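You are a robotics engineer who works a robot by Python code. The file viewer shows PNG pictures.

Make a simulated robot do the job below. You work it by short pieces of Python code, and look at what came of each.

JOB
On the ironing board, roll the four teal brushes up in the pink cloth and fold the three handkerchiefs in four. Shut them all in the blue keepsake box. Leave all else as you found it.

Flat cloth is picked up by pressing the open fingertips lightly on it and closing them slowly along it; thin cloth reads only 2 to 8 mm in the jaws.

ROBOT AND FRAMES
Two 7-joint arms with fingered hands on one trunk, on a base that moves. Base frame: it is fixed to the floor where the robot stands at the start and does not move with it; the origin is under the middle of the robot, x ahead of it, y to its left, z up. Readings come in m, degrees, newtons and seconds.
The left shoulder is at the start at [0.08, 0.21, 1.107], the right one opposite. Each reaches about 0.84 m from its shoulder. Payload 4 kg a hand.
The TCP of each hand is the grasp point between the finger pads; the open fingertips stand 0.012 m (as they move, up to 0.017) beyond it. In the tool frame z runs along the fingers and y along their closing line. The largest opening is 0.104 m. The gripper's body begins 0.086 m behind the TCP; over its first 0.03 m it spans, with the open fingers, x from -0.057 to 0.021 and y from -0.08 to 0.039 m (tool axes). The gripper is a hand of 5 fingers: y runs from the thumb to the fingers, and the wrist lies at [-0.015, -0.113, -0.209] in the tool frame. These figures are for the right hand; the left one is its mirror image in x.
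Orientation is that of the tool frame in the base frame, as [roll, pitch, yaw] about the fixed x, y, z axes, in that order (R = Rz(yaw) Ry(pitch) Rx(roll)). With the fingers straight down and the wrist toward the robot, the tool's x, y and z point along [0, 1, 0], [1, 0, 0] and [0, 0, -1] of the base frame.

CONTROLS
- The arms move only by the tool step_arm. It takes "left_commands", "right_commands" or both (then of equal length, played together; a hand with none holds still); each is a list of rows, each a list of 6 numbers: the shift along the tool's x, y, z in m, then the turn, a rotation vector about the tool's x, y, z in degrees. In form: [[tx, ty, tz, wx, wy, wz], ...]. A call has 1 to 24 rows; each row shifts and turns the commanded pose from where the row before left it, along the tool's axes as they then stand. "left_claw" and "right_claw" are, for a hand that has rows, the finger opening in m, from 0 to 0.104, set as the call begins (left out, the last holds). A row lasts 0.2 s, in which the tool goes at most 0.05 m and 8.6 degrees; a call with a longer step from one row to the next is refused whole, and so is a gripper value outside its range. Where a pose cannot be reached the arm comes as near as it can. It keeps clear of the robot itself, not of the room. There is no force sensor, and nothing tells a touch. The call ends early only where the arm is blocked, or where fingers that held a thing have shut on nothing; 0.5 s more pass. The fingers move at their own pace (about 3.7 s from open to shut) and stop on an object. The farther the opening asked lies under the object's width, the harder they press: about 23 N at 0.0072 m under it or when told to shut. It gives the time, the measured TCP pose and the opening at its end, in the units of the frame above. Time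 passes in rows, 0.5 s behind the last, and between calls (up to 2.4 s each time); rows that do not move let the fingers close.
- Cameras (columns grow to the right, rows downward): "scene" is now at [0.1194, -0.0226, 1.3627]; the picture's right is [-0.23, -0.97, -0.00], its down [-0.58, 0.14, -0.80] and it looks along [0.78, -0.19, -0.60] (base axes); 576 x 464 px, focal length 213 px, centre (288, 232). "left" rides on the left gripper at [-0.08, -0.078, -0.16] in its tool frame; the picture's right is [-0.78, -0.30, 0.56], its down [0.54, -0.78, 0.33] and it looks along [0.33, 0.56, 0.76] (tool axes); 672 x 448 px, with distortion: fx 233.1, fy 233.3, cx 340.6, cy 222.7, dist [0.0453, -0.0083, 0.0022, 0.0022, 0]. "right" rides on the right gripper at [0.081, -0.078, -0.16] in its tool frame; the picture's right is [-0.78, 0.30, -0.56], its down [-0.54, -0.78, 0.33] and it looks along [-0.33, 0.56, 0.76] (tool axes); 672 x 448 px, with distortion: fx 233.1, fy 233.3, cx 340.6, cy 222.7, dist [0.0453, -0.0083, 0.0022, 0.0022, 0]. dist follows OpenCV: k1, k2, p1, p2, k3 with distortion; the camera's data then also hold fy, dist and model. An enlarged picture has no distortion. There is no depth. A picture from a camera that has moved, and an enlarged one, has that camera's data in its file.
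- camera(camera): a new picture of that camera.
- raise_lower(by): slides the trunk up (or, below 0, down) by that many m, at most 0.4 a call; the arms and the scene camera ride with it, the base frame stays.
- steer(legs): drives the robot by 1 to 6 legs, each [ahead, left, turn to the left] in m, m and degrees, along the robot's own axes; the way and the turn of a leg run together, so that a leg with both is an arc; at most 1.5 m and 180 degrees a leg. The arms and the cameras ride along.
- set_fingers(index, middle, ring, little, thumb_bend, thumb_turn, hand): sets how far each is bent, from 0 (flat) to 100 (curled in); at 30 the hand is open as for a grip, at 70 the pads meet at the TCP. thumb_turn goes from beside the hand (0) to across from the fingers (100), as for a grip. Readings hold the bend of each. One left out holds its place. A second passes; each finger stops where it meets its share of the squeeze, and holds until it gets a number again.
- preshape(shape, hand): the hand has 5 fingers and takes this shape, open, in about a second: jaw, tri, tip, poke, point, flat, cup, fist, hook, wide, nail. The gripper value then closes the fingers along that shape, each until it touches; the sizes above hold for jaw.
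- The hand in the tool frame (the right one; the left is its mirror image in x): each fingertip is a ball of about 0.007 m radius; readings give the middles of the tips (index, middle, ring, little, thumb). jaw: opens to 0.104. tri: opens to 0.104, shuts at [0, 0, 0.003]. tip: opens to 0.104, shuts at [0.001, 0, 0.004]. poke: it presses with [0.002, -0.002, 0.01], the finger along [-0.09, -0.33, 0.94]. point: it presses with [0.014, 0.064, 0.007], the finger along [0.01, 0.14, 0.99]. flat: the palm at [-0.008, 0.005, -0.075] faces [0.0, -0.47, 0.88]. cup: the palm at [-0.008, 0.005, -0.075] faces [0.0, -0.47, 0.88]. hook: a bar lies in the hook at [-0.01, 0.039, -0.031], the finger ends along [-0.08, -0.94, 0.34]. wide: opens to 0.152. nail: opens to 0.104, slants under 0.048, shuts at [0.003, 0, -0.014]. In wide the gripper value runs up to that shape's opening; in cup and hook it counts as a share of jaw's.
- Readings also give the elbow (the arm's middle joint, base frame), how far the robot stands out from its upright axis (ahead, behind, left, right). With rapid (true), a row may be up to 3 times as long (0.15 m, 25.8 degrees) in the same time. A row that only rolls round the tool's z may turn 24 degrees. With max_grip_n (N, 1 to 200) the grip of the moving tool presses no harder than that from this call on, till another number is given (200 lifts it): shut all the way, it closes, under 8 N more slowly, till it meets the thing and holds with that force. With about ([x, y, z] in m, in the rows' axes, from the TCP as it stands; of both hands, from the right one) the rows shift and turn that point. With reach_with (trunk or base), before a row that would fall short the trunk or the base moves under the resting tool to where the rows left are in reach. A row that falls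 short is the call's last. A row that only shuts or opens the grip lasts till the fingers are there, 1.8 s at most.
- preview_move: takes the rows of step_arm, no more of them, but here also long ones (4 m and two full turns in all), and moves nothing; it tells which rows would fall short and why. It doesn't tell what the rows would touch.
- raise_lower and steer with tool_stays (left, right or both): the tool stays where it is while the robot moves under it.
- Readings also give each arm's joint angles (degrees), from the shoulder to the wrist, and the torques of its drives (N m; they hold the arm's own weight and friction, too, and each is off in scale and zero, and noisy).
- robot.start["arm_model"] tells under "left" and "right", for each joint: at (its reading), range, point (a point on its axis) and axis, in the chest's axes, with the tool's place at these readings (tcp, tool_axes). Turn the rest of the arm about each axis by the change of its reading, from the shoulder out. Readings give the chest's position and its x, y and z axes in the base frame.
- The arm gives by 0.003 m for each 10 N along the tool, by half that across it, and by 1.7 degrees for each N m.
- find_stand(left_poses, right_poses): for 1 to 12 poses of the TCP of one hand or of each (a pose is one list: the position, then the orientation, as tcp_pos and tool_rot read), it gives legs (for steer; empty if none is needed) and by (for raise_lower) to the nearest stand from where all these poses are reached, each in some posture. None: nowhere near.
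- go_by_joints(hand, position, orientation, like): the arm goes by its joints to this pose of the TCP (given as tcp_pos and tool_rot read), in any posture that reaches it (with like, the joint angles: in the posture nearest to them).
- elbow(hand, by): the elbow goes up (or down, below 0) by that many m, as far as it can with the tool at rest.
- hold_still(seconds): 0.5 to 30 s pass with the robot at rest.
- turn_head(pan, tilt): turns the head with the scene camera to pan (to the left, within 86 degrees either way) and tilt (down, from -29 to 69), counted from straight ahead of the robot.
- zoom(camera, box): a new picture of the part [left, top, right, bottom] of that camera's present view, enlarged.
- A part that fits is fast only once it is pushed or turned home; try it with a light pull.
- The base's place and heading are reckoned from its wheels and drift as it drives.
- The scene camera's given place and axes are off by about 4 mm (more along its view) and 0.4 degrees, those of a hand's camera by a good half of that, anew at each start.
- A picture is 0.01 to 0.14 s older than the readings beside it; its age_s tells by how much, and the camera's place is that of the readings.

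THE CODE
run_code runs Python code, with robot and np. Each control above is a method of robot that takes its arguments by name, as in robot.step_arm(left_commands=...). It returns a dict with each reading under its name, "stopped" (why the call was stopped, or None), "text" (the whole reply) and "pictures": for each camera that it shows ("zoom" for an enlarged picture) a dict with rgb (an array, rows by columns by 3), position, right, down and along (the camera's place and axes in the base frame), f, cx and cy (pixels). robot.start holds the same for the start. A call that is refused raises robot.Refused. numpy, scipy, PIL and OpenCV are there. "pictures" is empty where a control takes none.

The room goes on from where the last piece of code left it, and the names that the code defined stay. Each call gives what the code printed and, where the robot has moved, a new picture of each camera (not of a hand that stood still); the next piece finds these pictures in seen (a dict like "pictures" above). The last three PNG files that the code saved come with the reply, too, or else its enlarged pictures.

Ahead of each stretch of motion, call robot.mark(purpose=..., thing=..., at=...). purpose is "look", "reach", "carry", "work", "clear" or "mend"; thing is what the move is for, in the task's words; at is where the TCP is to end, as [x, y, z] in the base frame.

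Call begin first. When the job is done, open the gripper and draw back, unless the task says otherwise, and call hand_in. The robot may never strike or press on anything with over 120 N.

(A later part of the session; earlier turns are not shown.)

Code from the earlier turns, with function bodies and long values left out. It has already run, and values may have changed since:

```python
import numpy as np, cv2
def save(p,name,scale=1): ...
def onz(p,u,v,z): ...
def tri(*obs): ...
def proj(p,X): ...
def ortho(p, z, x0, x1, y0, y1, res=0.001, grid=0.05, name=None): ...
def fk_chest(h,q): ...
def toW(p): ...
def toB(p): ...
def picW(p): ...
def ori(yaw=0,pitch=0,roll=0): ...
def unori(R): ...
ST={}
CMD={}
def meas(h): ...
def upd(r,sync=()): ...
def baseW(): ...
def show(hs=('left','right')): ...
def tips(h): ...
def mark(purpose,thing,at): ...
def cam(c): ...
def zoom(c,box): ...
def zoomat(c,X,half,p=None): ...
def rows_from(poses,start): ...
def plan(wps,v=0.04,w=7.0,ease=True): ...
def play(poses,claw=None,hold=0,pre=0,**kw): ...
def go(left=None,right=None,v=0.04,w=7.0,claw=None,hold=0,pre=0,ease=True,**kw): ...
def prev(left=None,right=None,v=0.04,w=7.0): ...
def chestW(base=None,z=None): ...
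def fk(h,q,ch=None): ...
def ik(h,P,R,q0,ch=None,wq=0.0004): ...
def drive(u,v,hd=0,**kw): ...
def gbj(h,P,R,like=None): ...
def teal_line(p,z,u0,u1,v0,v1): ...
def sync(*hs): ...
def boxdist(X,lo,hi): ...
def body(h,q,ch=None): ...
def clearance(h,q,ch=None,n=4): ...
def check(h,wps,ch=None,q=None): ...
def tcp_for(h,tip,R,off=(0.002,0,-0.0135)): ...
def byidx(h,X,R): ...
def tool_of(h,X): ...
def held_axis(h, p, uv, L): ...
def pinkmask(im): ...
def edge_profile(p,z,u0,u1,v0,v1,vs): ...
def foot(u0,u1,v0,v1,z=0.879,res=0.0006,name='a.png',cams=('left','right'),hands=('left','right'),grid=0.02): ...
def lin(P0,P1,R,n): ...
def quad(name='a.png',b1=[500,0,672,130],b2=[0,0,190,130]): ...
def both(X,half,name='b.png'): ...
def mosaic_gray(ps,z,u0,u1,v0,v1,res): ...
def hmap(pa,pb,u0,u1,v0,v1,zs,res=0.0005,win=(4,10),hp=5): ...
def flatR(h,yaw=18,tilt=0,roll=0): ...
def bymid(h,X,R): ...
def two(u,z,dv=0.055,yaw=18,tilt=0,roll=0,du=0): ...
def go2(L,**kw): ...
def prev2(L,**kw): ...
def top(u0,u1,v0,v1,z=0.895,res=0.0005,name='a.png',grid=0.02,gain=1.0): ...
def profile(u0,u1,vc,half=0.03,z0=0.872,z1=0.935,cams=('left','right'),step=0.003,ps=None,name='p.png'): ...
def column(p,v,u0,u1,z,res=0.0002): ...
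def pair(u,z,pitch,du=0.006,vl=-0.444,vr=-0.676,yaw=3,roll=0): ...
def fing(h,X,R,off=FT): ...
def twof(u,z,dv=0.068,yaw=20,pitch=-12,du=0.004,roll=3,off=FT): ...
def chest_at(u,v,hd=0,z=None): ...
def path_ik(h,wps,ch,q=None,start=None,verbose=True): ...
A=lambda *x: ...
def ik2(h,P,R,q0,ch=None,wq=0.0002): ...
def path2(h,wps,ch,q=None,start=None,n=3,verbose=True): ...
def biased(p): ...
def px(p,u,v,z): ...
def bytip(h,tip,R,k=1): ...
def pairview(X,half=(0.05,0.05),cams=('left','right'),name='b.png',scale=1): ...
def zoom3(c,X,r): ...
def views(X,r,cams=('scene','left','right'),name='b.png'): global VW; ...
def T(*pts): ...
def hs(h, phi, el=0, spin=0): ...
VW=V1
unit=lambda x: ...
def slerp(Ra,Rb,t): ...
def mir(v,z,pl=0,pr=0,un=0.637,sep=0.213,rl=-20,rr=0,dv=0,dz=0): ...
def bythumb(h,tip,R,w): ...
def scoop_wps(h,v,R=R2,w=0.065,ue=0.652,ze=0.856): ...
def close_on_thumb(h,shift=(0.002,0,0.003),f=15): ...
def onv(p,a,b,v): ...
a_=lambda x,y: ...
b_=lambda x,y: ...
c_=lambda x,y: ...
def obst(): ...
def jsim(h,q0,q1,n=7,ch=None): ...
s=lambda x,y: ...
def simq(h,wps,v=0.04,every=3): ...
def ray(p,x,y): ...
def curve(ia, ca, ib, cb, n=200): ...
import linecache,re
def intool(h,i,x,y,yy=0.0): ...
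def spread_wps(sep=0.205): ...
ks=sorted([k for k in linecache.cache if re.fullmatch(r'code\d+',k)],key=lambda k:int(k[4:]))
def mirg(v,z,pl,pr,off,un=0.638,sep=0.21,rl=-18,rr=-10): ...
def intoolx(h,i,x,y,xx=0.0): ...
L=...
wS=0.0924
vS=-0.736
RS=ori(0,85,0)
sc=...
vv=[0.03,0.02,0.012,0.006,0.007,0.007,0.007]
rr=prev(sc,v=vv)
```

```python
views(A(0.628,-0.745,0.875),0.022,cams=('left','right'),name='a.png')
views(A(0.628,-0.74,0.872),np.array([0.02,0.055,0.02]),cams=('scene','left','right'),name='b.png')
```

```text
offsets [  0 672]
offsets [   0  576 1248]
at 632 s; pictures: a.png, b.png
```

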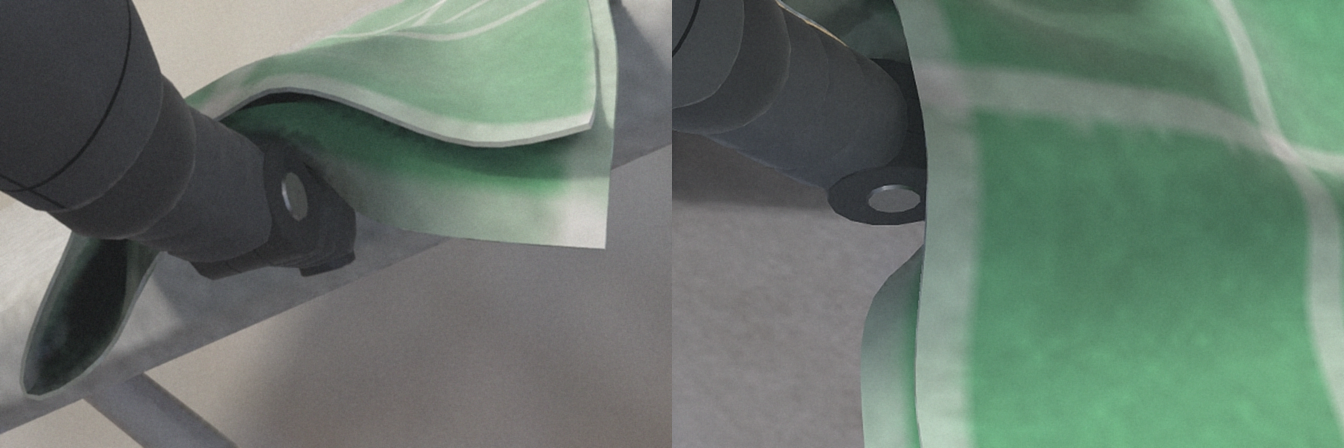

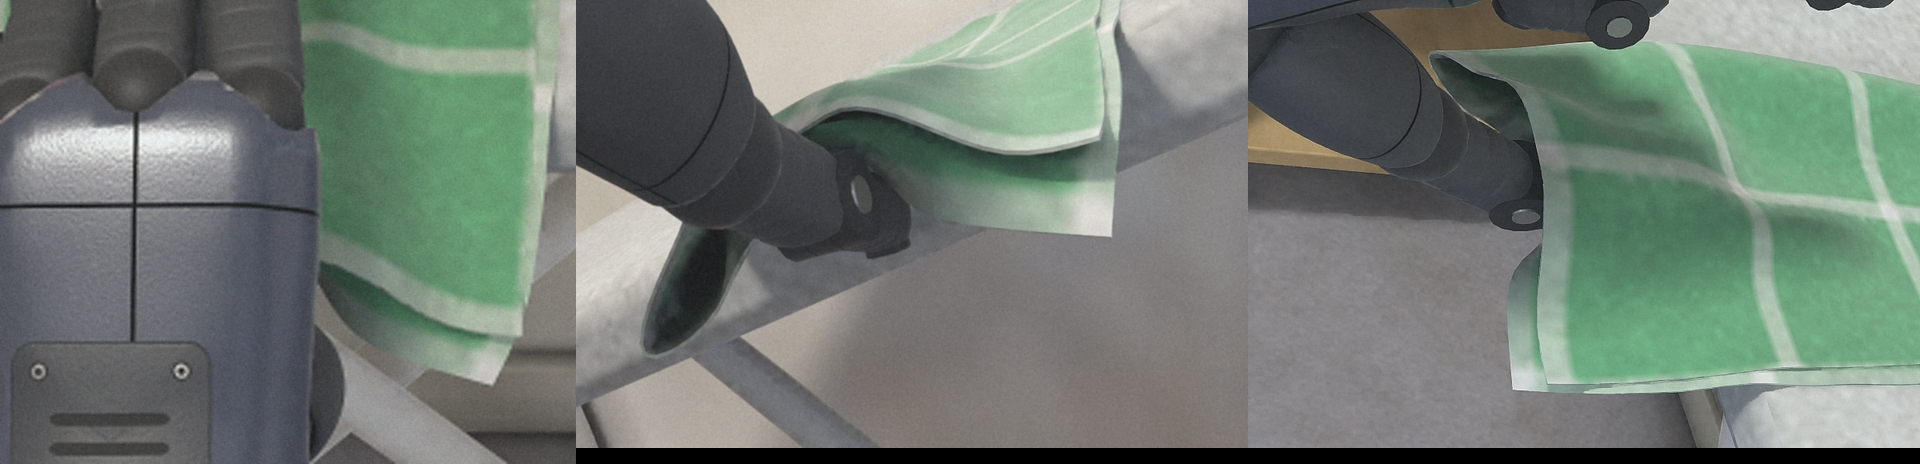

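```python
print('bottom corner',T((493,386),(1112,237),(1512,390)),'top corner',T((521,336),(1100,137),(1547,384)))
_=curve(1,[(1060,235),(1000,231),(950,225),(915,214)],2,[(1512,390),(1507,320),(1510,283),(1520,262),(1540,245),(1570,225)])
_=curve(1,[(1060,235),(1000,231),(950,225),(915,214)],0,[(493,386),(440,372),(380,354),(345,328),(320,290)])
print('top edge');_=curve(1,[(1010,155),(940,135),(880,111),(845,108),(810,127)],2,[(1547,384),(1538,310),(1543,220),(1540,150),(1525,100),(1500,78)])
print('left part bottom');_=curve(1,[(750,242),(730,285),(700,325),(655,355)],2,[(1532,140),(1505,135),(1470,115),(1445,92),(1432,58)])
```

```text
bottom corner (array([ 0.6029, -0.7844,  0.8625]), 0.0012) top corner (array([ 0.6065, -0.7905,  0.8756]), 0.0012)
(1060, 235) [ 0.6028 -0.778   0.8649] 0.0
(1000, 231) [ 0.6035 -0.769   0.8688] 0.0001
(950, 225) [ 0.605  -0.7609  0.8724] 0.0
(915, 214) [ 0.608  -0.7546  0.8757] 0.0
(1060, 235) [ 0.605  -0.7774  0.8642] 0.0001
(1000, 231) [ 0.6056 -0.7682  0.8681] 0.0
(950, 225) [ 0.6072 -0.76    0.8718] 0.0
(915, 214) [ 0.6202 -0.7491  0.8727] 0.0
top edge
(1010, 155) [ 0.6073 -0.7764  0.8781] 0.0002
(940, 135) [ 0.6075 -0.7668  0.8861] 0.0001
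(880, 111) [ 0.6081 -0.7586  0.8945] 0.0001
(845, 108) [ 0.609  -0.7519  0.8979] 0.0001
(810, 127) [ 0.6113 -0.742   0.8976] 0.0001
left part bottom
(750, 242) [ 0.6104 -0.7178  0.8833] 0.0
(730, 285) [ 0.6088 -0.7099  0.8778] 0.0001
(700, 325) [ 0.606  -0.701   0.8739] 0.0
(655, 355) [ 0.6044 -0.6886  0.8727] 0.0
at 632 s; pictures: none, as the robot has not moved
```

```python
P,R=CMD['left'];w=ST['left_width'];th=P+R@A(0,-(w/2+0.0068),0.003)
R1=ori(0,58,0);n=16;poses=[]
for k in range(1,n+1):
    t=k/n;wk=w*(1-t);Rk=slerp(R,R1,t);poses.append((th+A(-0.004,0,0.004)*min(1,2*t)-Rk@A(0,-(wk/2+0.0068+0.0012*t),0.003),Rk))
play({'left':poses},claw={'left':0.0},hold=3,max_grip_n=15);show(['left']);print(np.round(ST['left_fingertips'],4)[[0,4]])
views(A(0.628,-0.74,0.88),np.array([0.025,0.06,0.02]),cams=('left','right'),name='a.png')
```

```text
left [ 0.6274 -0.7359  0.8852] [-0.1 58.1  0.2] err mm [ 0.2  0.1 -0.5] w 0.0375 q [61.3, 25.5, -124.4, 90.0, -82.1, -62.7, 108.7]
t 636.8 base [ 0.1148 -0.8005  0.3   ] chest z 1.2208
[[ 0.0001  0.0215  0.0043]
 [ 0.0006 -0.0336  0.0031]]
offsets [  0 672]
at 637 s; pictures: scene, left, a.png
```

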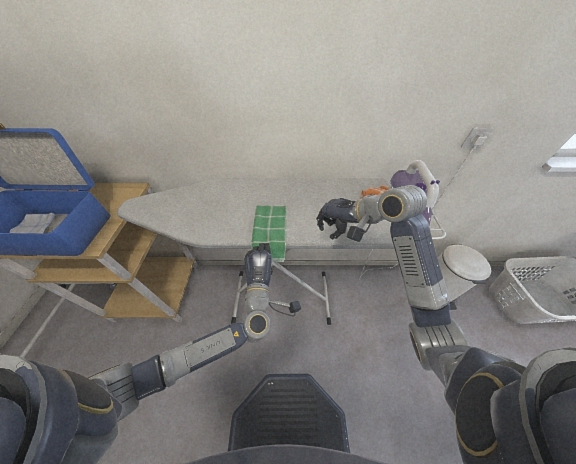

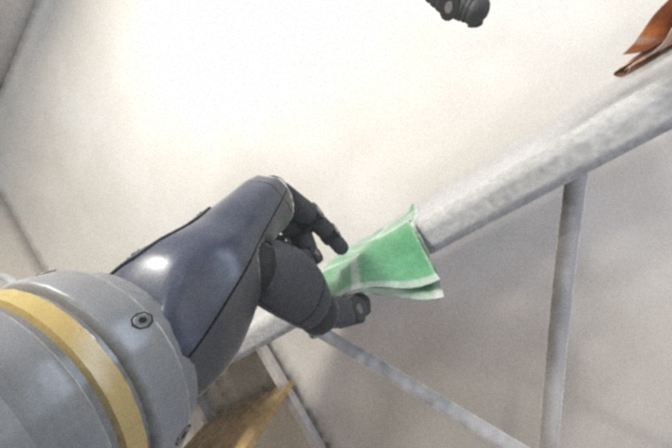

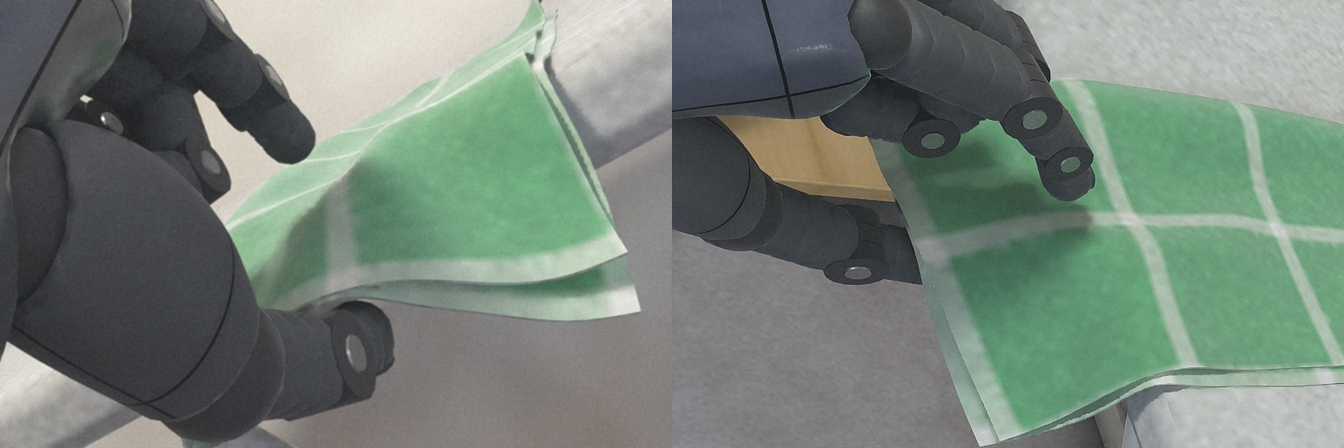

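```python
r=robot.camera(camera='left');print(r['text'][:1500]);print(list(r.keys()))
views(A(0.62,-0.74,0.87),np.array([0.025,0.06,0.02]),cams=('left','right'),name='a.png')
```

```text
taken
['stopped', 'text', 'taken', 'pictures']
offsets [  0 672]
at 638 s; pictures: a.png
```

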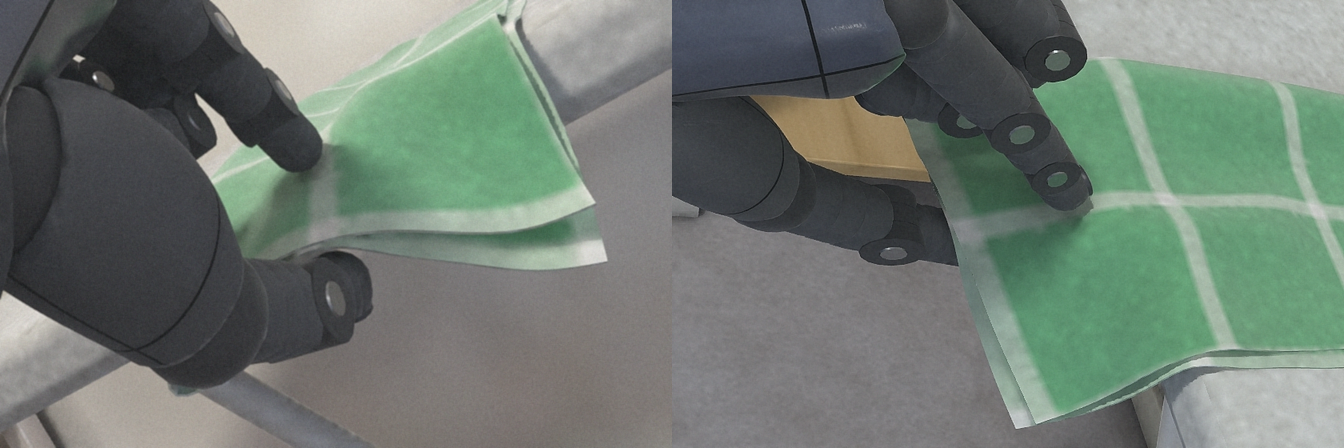

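```python
mark('mend','green handkerchief',A(0.63,vS,0.90))
wS=0.09
sc=[(A(0.618,vS,0.882),ori(0,70,0)),bythumb('left',[0.612,vS,0.818],ori(0,82,0),wS),bythumb('left',[0.635,vS,0.808],RS,wS)]
go(sc,v=0.01,w=4,claw={'left':wS},hold=2);show(['left']);print(np.round(ST['left_fingertips'],4)[[0,4]])
views(A(0.645,-0.74,0.85),np.array([0.03,0.07,0.04]),cams=('left','right'),name='a.png')
```

```text
left [ 0.637  -0.7368  0.861 ] [-0.1 85.1 -0. ] err mm [ 0.4 -0.8 -0.3] w 0.0899 q [30.2, 20.4, -100.4, 51.8, -111.0, -86.7, 141.4]
t 640.4 base [ 0.1148 -0.8005  0.3   ] chest z 1.2212
[[ 0.      0.0522  0.0041]
 [-0.0002 -0.053   0.003 ]]
offsets [  0 672]
at 640 s; pictures: scene, left, a.png
```

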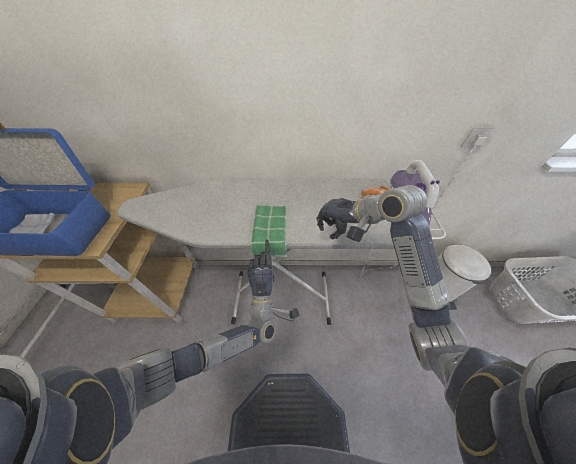

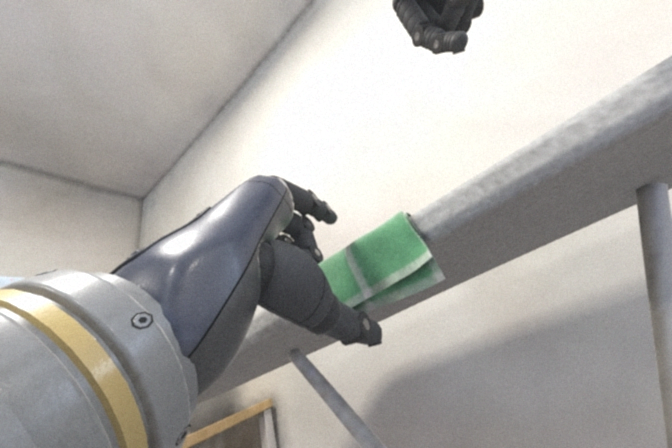

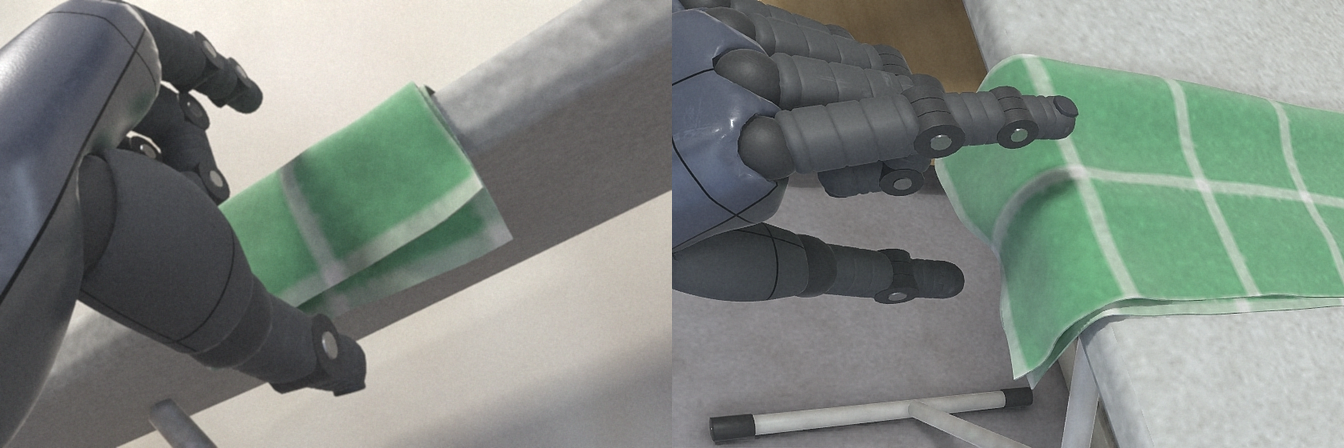

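```python
print('bottom corner',T((511,239),(1030,388)),'top corner',T((484,186),(1015,378)),'mid top',T((340,285),(998,250)))
zs,off=VW
print('bottom edge at stripe',[onv(zs[0],345,318,v_).round(4) for v_ in(-0.738,-0.741,-0.744)])
print('top edge at stripe',[onv(zs[0],340,285,v_).round(4) for v_ in(-0.738,-0.741,-0.744)])
```

```text
bottom corner (array([ 0.6513, -0.7962,  0.8217]), 0.0011) top corner (array([ 0.6397, -0.7984,  0.8366]), 0.0014) mid top (array([ 0.6521, -0.7381,  0.8333]), 0.0018)
bottom edge at stripe [array([ 0.6497, -0.738 ,  0.8219]), array([ 0.6429, -0.741 ,  0.8209]), array([ 0.6361, -0.744 ,  0.82  ])]
top edge at stripe [array([ 0.6566, -0.738 ,  0.8334]), array([ 0.6496, -0.741 ,  0.832 ]), array([ 0.6425, -0.744 ,  0.8306])]
at 640 s; pictures: none, as the robot has not moved
```

```python
mark('reach','green handkerchief',A(0.626,vS,0.894))
sc=[bythumb('left',p,RS,wS) for p in ([0.655,vS,0.804],[0.671,vS,0.805],[0.669,vS,0.812],[0.658,vS,0.817],[0.644,vS,0.827],[0.634,vS,0.842])]
go(sc,v=[0.012,0.008,0.005,0.006,0.006,0.006]);show(['left'])
views(A(0.635,-0.74,0.86),np.array([0.025,0.06,0.025]),cams=('left','right'),name='b.png')
P,R=CMD['left']
play({'left':lin(P,A(0.626,vS,0.895),R,9)},claw={'left':0.0},hold=9,max_grip_n=15);show(['left']);print(np.round(ST['left_fingertips'],4)[[0,4]])
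views(A(0.628,-0.74,0.88),np.array([0.025,0.06,0.02]),cams=('left','right'),name='a.png')
```

```text
left [ 0.636  -0.7364  0.8944] [-0.1 85.  -0. ] err mm [ 0.3 -0.4 -0.9] w 0.0899 q [41.7, 20.6, -107.2, 62.4, -113.3, -81.4, 136.3]
t 643.7 base [ 0.1148 -0.8005  0.3   ] chest z 1.221
offsets [  0 672]
left [ 0.6263 -0.7361  0.8945] [-0.1 85.1 -0. ] err mm [ 0.3 -0.1 -0.5] w 0.0 q [45.1, 20.3, -111.1, 63.8, -113.4, -82.2, 135.5]
t 647.9 base [ 0.1148 -0.8005  0.3   ] chest z 1.221
[[-0.0023  0.0028  0.0035]
 [-0.0005 -0.0098  0.0041]]
offsets [  0 672]
at 648 s; pictures: scene, left, b.png, a.png
```

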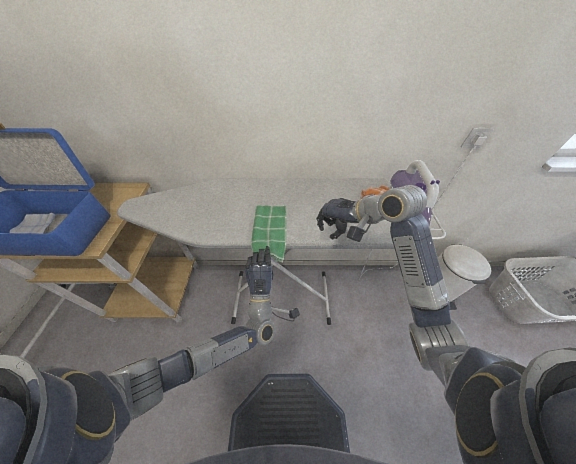

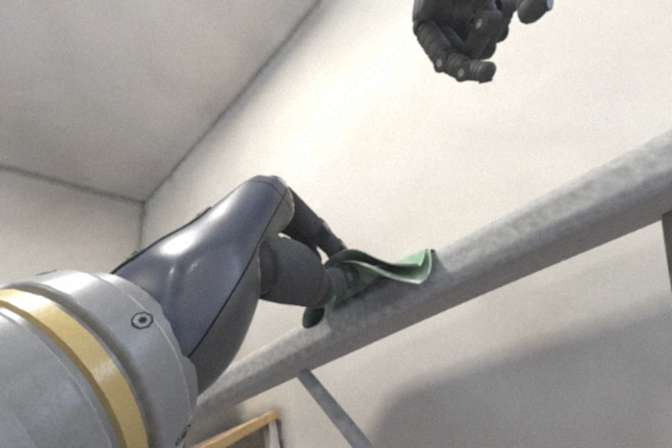

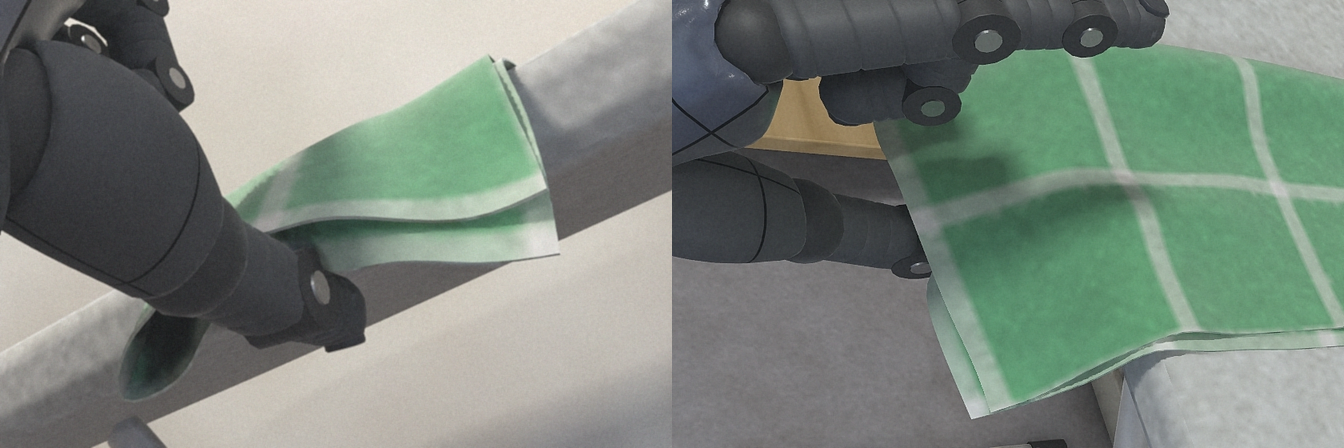

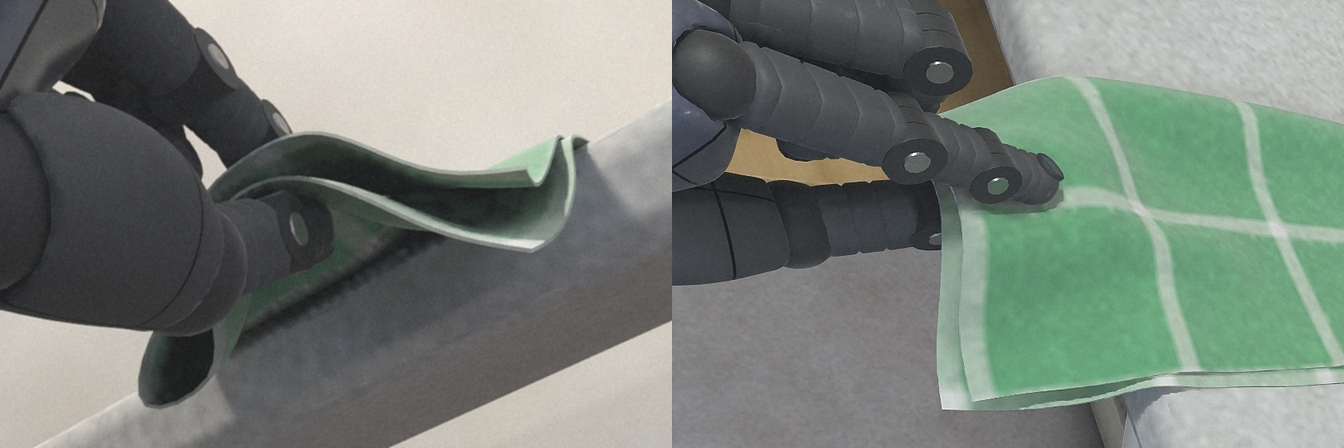

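```python
wp=[(A(0.598,vS,0.910),ori(0,68,0)),(A(0.568,vS,0.928),ori(0,48,0)),(A(0.552,vS,0.945),ori(0,30,0))]
rr=prev(wp,v=0.015);simq('left',wp)
if 'every row is in reach' in rr['text']:
    mark('work','green handkerchief',A(0.722,vS,0.908))
    go(wp,v=0.012,w=6);show(['left'])
    top(0.52,0.86,-0.92,-0.56,z=0.882,name='b.png')
    views([0.65,-0.738,0.90],np.array([0.10,0.07,0.04]),('left','right'),'a.png')
```

```text
10 rows; every row is in reach
left fingertips at the last pose, as now bent (base frame): [[0.482, -0.789, 0.943], [0.449, -0.774, 0.989], [0.443, -0.759, 0.994], [0.44, -0.746, 0.999], [0.471, -0.785, 0.936]]
   [  49.   21. -116.   68. -111.  -80.  132.] 0.0 [ 0.256 -0.491  0.944]
   [  65.   28. -134.   94.  -87.  -72.  110.] 0.0 [ 0.247 -0.446  0.962]
   [  69.   29. -133.  114.  -59.  -70.   83.] 0.0 [ 0.238 -0.439  0.965]
   [  66.   21. -119.  123.  -38.  -75.   59.] 0.0 [ 0.227 -0.476  0.945]
  worst (0.052, 'hand', 'board')
left [ 0.5518 -0.7368  0.9447] [-0.1 30.1  0. ] err mm [-0.2 -0.8 -0.3] w 0.0 q [69.2, 20.1, -121.8, 123.3, -38.5, -73.7, 57.8]
t 650.8 base [ 0.1148 -0.8005  0.3   ] chest z 1.2205
offsets [  0 672]
at 651 s; pictures: scene, left, b.png, a.png
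```

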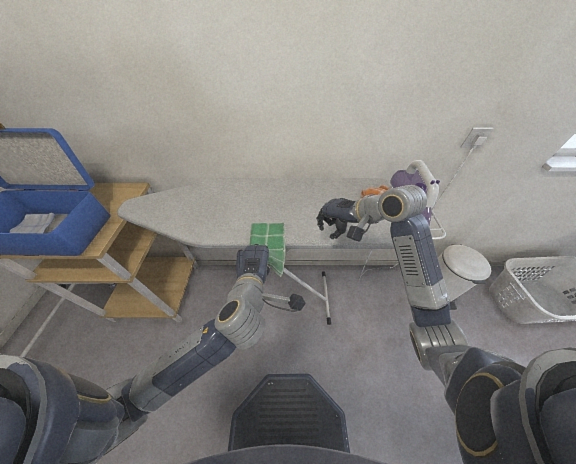

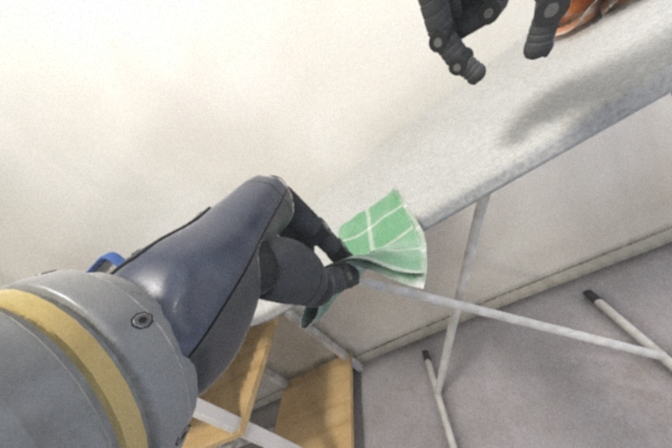

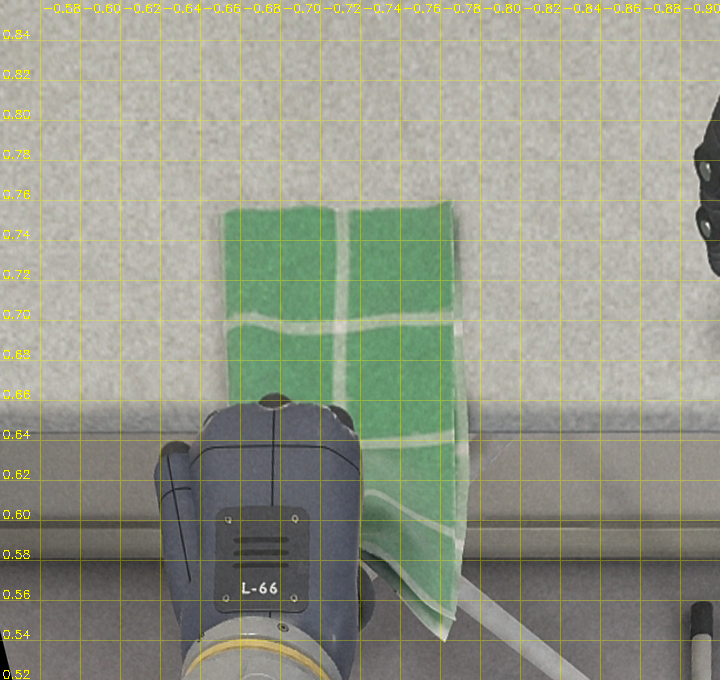

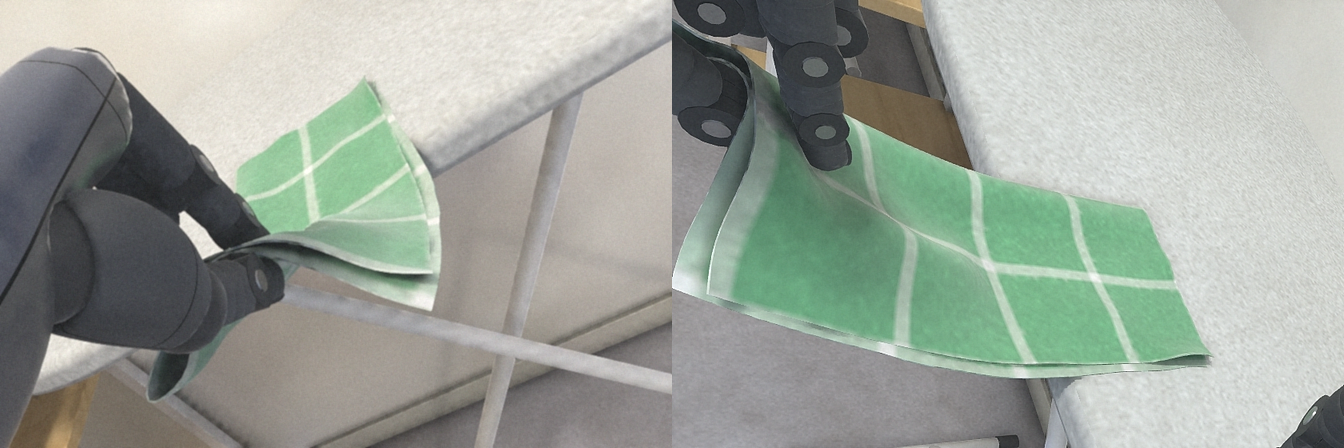

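```python
wp=[(A(0.582,-0.735,0.982),ori(1,14,0)),(A(0.645,-0.733,0.986),ori(1,-6,0)),(A(0.695,-0.731,0.958),ori(1,-20,0))]
rr=prev(wp,v=0.015);simq('left',wp+[(A(0.722,-0.73,0.915),ori(1,-34,0))],every=2)
```

```text
13 rows; every row is in reach
left fingertips at the last pose, as now bent (base frame): [[0.622, -0.797, 0.953], [0.639, -0.788, 1.014], [0.64, -0.771, 1.021], [0.641, -0.76, 1.026], [0.61, -0.793, 0.957]]
   [  67.   13. -113.  124.  -35.  -74.   47.] 0.0 [ 0.206 -0.516  0.929]
   [  99.  -27. -120.  120.  -34.  -78.    4.] 0.0 [ 0.197 -0.719  0.949]
   [ 105.  -64. -104.  106.  -53.  -73.  -23.] 0.0034 [ 0.247 -0.854  1.085]
   [ 105.  -64. -104.   99.  -59.  -73.  -16.] 0.0598 [ 0.247 -0.854  1.085]
   [ 105.  -64. -100.   93.  -63.  -72.  -12.] 0.11 [ 0.247 -0.855  1.086]
   [105. -64. -97.  90. -65. -73. -11.] 0.136 [ 0.247 -0.855  1.087]
  worst (0.04, 'hand', 'board')
at 651 s; pictures: scene
```

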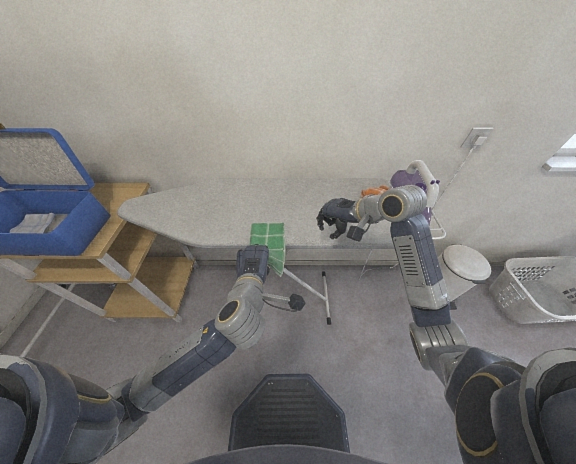

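```python
upd(robot.elbow(hand='left',by=0.09));show(['left'])
rr=prev(wp,v=0.015);simq('left',wp+[(A(0.722,-0.73,0.915),ori(1,-34,0))],every=2)
```

```text
left [ 0.5525 -0.736   0.9443] [-0.1 29.9 -0.1] err mm [ 0.5 -0.  -0.7] w 0.0 q [41.7, 49.3, -116.1, 123.3, -24.0, -90.9, 85.5]
t 652.3 base [ 0.1148 -0.8005  0.3   ] chest z 1.2204
13 rows; every row is in reach
left fingertips at the last pose, as now bent (base frame): [[0.622, -0.797, 0.953], [0.639, -0.788, 1.014], [0.64, -0.771, 1.021], [0.641, -0.76, 1.026], [0.61, -0.793, 0.957]]
   [  40.   50. -110.  124.  -18.  -92.   82.] 0.0 [ 0.362 -0.426  1.031]
   [ 32.  55. -87. 120.   8. -96.  71.] 0.0 [ 0.393 -0.443  1.048]
   [ 26.  61. -73. 105.  29. -96.  61.] 0.0 [ 0.42  -0.458  1.071]
   [ 19.  67. -65.  82.  42. -94.  50.] 0.0 [ 0.448 -0.484  1.096]
   [  9.  72. -61.  54.  51. -91.  37.] 0.0 [ 0.47  -0.527  1.116]
   [  0.  75. -59.  31.  55. -89.  27.] 0.0 [ 0.482 -0.569  1.131]
  worst (0.04, 'hand', 'board')
at 652 s; pictures: scene
```

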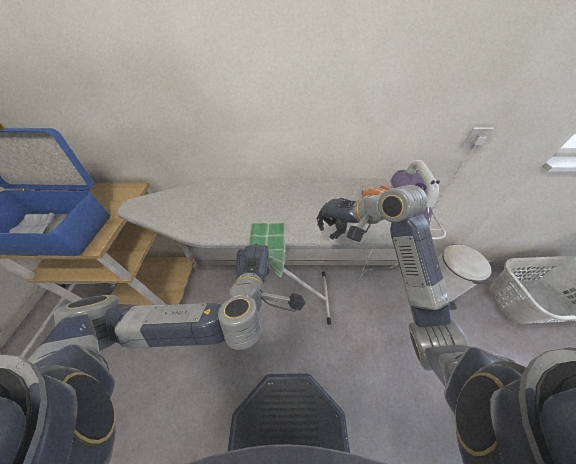

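```python
go(wp,v=0.015,w=5);show(['left'])
views([0.68,-0.732,0.915],np.array([0.09,0.07,0.05]),('scene','left','right'),'a.png')
```

```text
left [ 0.695  -0.7316  0.9578] [  0.8 -20.   -0.1] err mm [ 0.  -0.6 -0.2] w 0.0 q [13.4, 68.5, -60.8, 67.1, 45.8, -93.3, 41.9]
t 655.4 base [ 0.1148 -0.8005  0.3   ] chest z 1.221
offsets [   0  576 1248]
at 656 s; pictures: scene, left, a.png
```

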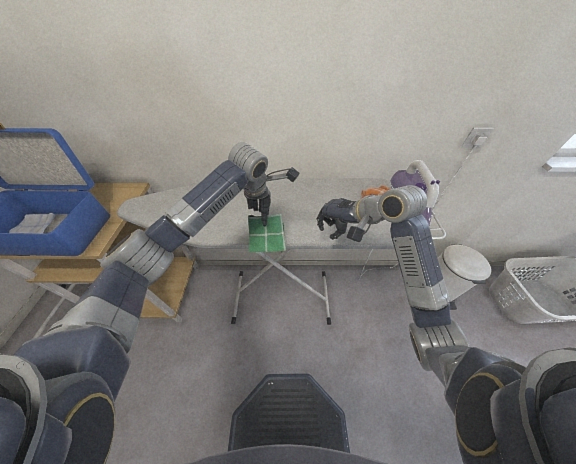

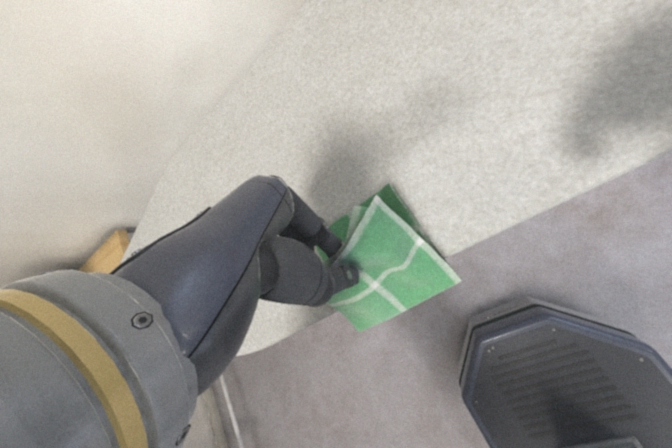

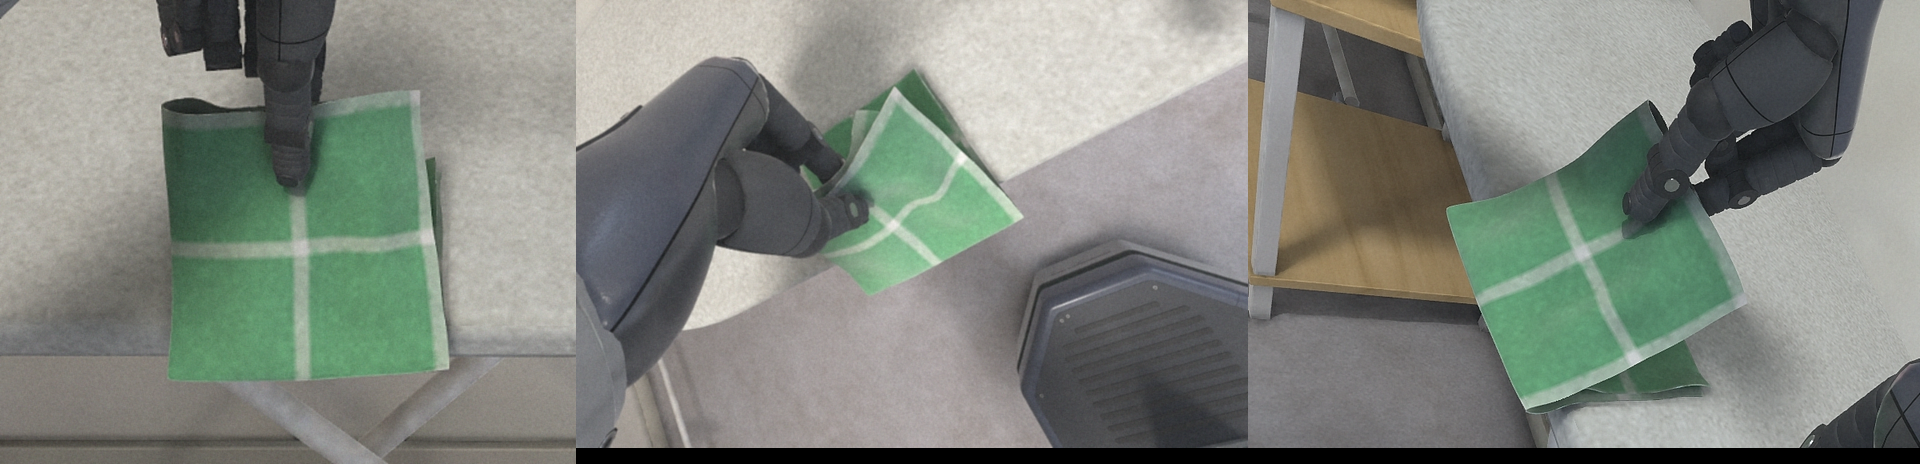

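```python
print('fold R',T((447,370),(1023,216),(1527,411)),'fold L',T((169,378),(870,294),(1447,210)))
print('low far R',T((433,159),(915,69),(1706,386)),'top R',T((419,91),(895,87),(1747,300)),'top L',T((163,103),(1648,102)))
print('cross',T((300,248),(893,224),(1582,252)))
```

```text
fold R (array([ 0.6374, -0.7955,  0.8807]), 0.002) fold L (array([ 0.6324, -0.6754,  0.8805]), 0.0017)
low far R (array([ 0.7543, -0.7872,  0.8856]), 0.0029) top R (array([ 0.7296, -0.7819,  0.9582]), 0.0017) top L (array([ 0.7032, -0.6771,  0.9754]), 0.001)
cross (array([ 0.6701, -0.7326,  0.9234]), 0.0019)
at 656 s; pictures: none, as the robot has not moved
```

```python
Rq=ori(1,-33,0)
wp=[(A(0.716,-0.731,0.934),ori(1,-28,0)),(A(0.728,-0.7305,0.908),Rq)]
rr=prev(wp+[(A(0.75,-0.7305,0.912),Rq)],v=0.01)
if 'every row is in reach' in rr['text']:
    go(wp,v=0.01,w=4)
    mark('clear','green handkerchief',A(0.745,-0.73,0.95))
    play({'left':lin(A(0.728,-0.7305,0.908),A(0.749,-0.7305,0.913),Rq,7)},claw={'left':0.042})
    show(['left']);print(tips('left')[[0,4]].round(3))
    views([0.70,-0.732,0.895],np.array([0.08,0.07,0.03]),('scene','left','right'),'a.png')
```

```text
10 rows; every row is in reach
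left fingertips at the last pose, as now bent (base frame): [[0.676, -0.802, 0.906], [0.706, -0.793, 0.962], [0.709, -0.777, 0.97], [0.711, -0.766, 0.973], [0.665, -0.798, 0.913]]
left [ 0.7487 -0.7305  0.9121] [  0.9 -32.7   0.2] err mm [-0.3 -0.  -0.9] w 0.0425 q [-4.5, 77.6, -56.0, 19.5, 52.4, -84.7, 21.1]
t 660.3 base [ 0.1148 -0.8005  0.3   ] chest z 1.221
[[ 0.77  -0.73   0.894]
 [ 0.723 -0.731  0.925]]
offsets [   0  576 1248]
at 660 s; pictures: scene, left, a.png
```

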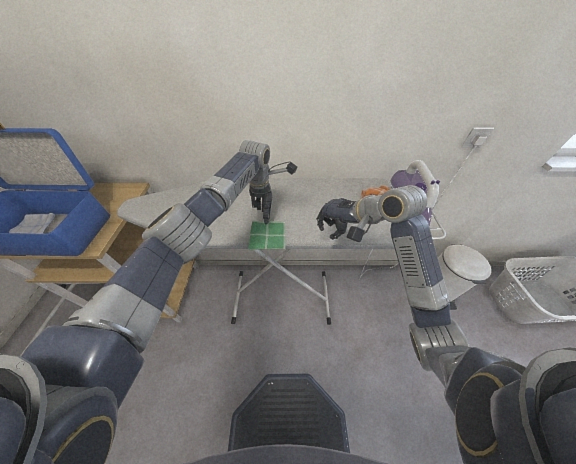

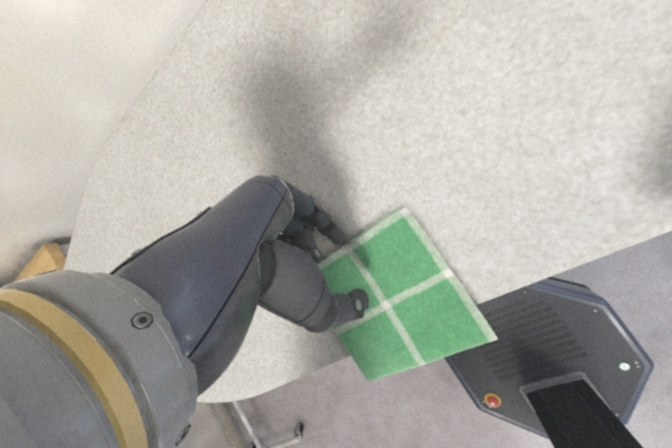

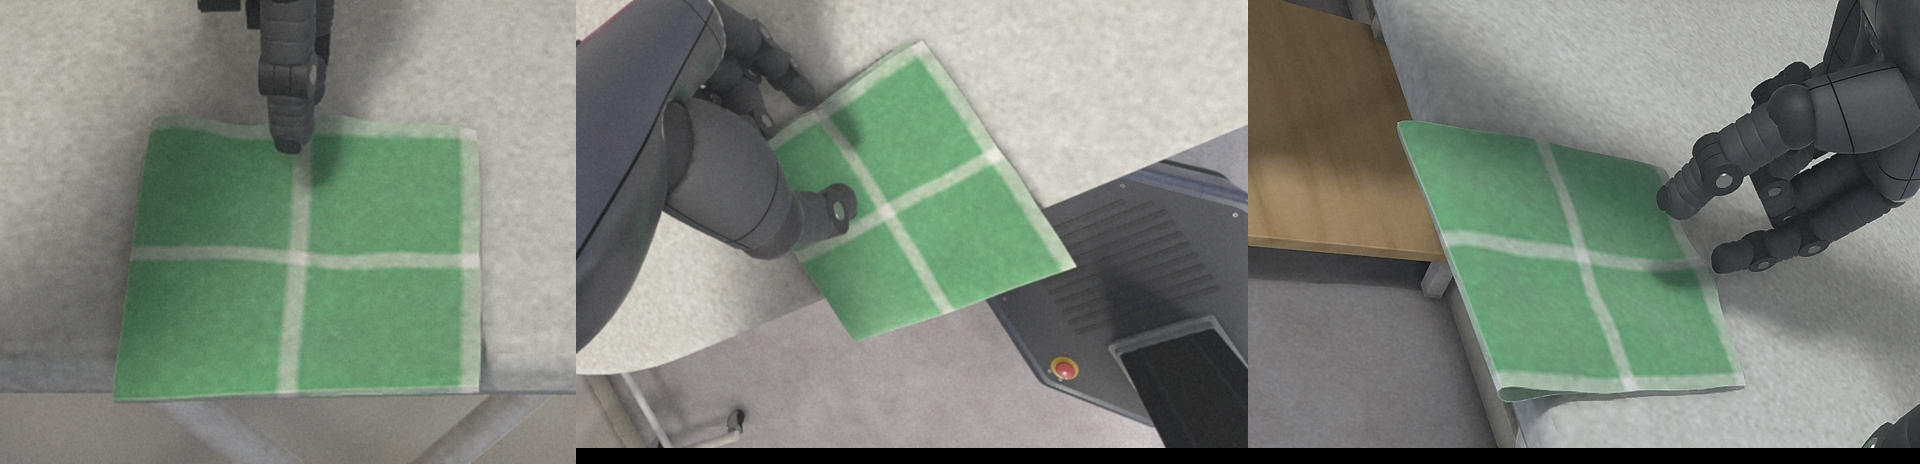

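```python
print('fold R',T((479,394),(1076,266),(1499,394)),'fold L',T((114,401),(856,341),(1397,124)))
print('far R',T((477,130),(921,40),(1744,385)))
i0=ks.index('code153')
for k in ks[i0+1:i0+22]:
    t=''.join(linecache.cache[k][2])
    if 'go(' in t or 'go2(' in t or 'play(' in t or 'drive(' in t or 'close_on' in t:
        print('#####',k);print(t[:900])
```

```text
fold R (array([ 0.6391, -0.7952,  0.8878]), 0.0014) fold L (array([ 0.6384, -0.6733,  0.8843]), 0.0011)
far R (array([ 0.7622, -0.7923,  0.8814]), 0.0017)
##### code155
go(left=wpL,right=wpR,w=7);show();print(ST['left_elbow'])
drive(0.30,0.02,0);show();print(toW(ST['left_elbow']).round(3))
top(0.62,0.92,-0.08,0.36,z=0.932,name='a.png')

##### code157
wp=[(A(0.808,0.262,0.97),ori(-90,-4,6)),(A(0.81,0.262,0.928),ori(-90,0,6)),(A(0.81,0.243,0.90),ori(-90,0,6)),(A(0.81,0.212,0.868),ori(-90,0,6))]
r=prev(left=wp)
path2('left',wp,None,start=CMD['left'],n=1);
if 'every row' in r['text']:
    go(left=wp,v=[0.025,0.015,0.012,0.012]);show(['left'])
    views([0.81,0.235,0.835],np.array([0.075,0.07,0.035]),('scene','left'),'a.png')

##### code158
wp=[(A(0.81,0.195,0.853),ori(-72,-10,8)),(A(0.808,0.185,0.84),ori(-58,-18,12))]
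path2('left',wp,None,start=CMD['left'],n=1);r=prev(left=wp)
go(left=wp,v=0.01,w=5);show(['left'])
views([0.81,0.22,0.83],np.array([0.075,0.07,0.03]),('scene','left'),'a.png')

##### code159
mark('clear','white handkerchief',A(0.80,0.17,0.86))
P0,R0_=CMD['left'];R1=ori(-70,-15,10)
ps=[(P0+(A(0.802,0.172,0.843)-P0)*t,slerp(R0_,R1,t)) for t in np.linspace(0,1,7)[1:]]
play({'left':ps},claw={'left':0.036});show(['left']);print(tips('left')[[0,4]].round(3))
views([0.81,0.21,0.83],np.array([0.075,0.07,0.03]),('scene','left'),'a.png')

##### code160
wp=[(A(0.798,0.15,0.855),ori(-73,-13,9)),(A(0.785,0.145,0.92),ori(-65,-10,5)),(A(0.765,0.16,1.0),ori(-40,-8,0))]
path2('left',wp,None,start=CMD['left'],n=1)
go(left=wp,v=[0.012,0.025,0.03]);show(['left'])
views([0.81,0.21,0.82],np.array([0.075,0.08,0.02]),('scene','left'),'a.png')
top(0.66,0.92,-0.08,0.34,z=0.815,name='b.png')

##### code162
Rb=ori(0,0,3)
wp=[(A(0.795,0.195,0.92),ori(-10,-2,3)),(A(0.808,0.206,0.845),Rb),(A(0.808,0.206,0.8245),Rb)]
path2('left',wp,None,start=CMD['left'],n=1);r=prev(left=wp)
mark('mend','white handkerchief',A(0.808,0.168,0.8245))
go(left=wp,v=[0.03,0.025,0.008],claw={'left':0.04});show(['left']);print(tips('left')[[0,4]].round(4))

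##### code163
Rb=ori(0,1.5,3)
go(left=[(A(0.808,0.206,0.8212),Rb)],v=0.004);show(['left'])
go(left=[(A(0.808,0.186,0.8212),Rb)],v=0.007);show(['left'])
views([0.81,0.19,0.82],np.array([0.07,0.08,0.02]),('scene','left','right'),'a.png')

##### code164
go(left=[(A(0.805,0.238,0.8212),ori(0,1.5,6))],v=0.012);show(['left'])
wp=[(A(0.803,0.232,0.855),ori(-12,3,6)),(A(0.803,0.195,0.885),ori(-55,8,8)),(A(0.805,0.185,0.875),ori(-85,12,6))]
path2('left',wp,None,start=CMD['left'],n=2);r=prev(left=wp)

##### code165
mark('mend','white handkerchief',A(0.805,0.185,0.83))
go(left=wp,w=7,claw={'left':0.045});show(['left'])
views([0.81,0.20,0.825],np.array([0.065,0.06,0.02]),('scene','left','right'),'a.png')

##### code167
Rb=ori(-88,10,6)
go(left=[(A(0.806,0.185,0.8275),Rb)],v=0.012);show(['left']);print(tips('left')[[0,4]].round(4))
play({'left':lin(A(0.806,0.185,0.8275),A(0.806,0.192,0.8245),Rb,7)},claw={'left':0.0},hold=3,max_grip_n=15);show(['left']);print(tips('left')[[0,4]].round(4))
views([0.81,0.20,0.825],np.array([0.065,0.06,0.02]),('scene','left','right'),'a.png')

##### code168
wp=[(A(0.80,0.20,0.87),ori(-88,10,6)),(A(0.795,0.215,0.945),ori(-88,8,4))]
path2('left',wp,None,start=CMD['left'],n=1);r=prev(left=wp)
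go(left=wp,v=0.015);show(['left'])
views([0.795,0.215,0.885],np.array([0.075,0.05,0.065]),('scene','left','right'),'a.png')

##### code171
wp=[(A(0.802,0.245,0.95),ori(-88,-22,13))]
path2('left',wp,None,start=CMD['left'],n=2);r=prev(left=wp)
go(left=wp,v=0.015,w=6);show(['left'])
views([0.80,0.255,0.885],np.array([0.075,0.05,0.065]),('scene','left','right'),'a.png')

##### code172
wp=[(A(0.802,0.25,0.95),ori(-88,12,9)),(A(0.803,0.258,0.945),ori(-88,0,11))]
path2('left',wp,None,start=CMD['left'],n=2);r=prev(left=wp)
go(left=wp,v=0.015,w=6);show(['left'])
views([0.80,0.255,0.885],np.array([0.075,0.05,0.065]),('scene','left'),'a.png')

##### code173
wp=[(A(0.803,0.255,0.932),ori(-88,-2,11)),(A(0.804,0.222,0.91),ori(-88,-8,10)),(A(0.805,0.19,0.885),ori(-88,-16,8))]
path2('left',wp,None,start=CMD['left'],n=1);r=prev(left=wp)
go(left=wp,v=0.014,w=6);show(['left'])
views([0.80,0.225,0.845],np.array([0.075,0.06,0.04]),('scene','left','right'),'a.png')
at 660 s; pictures: none, as the robot has not moved
```

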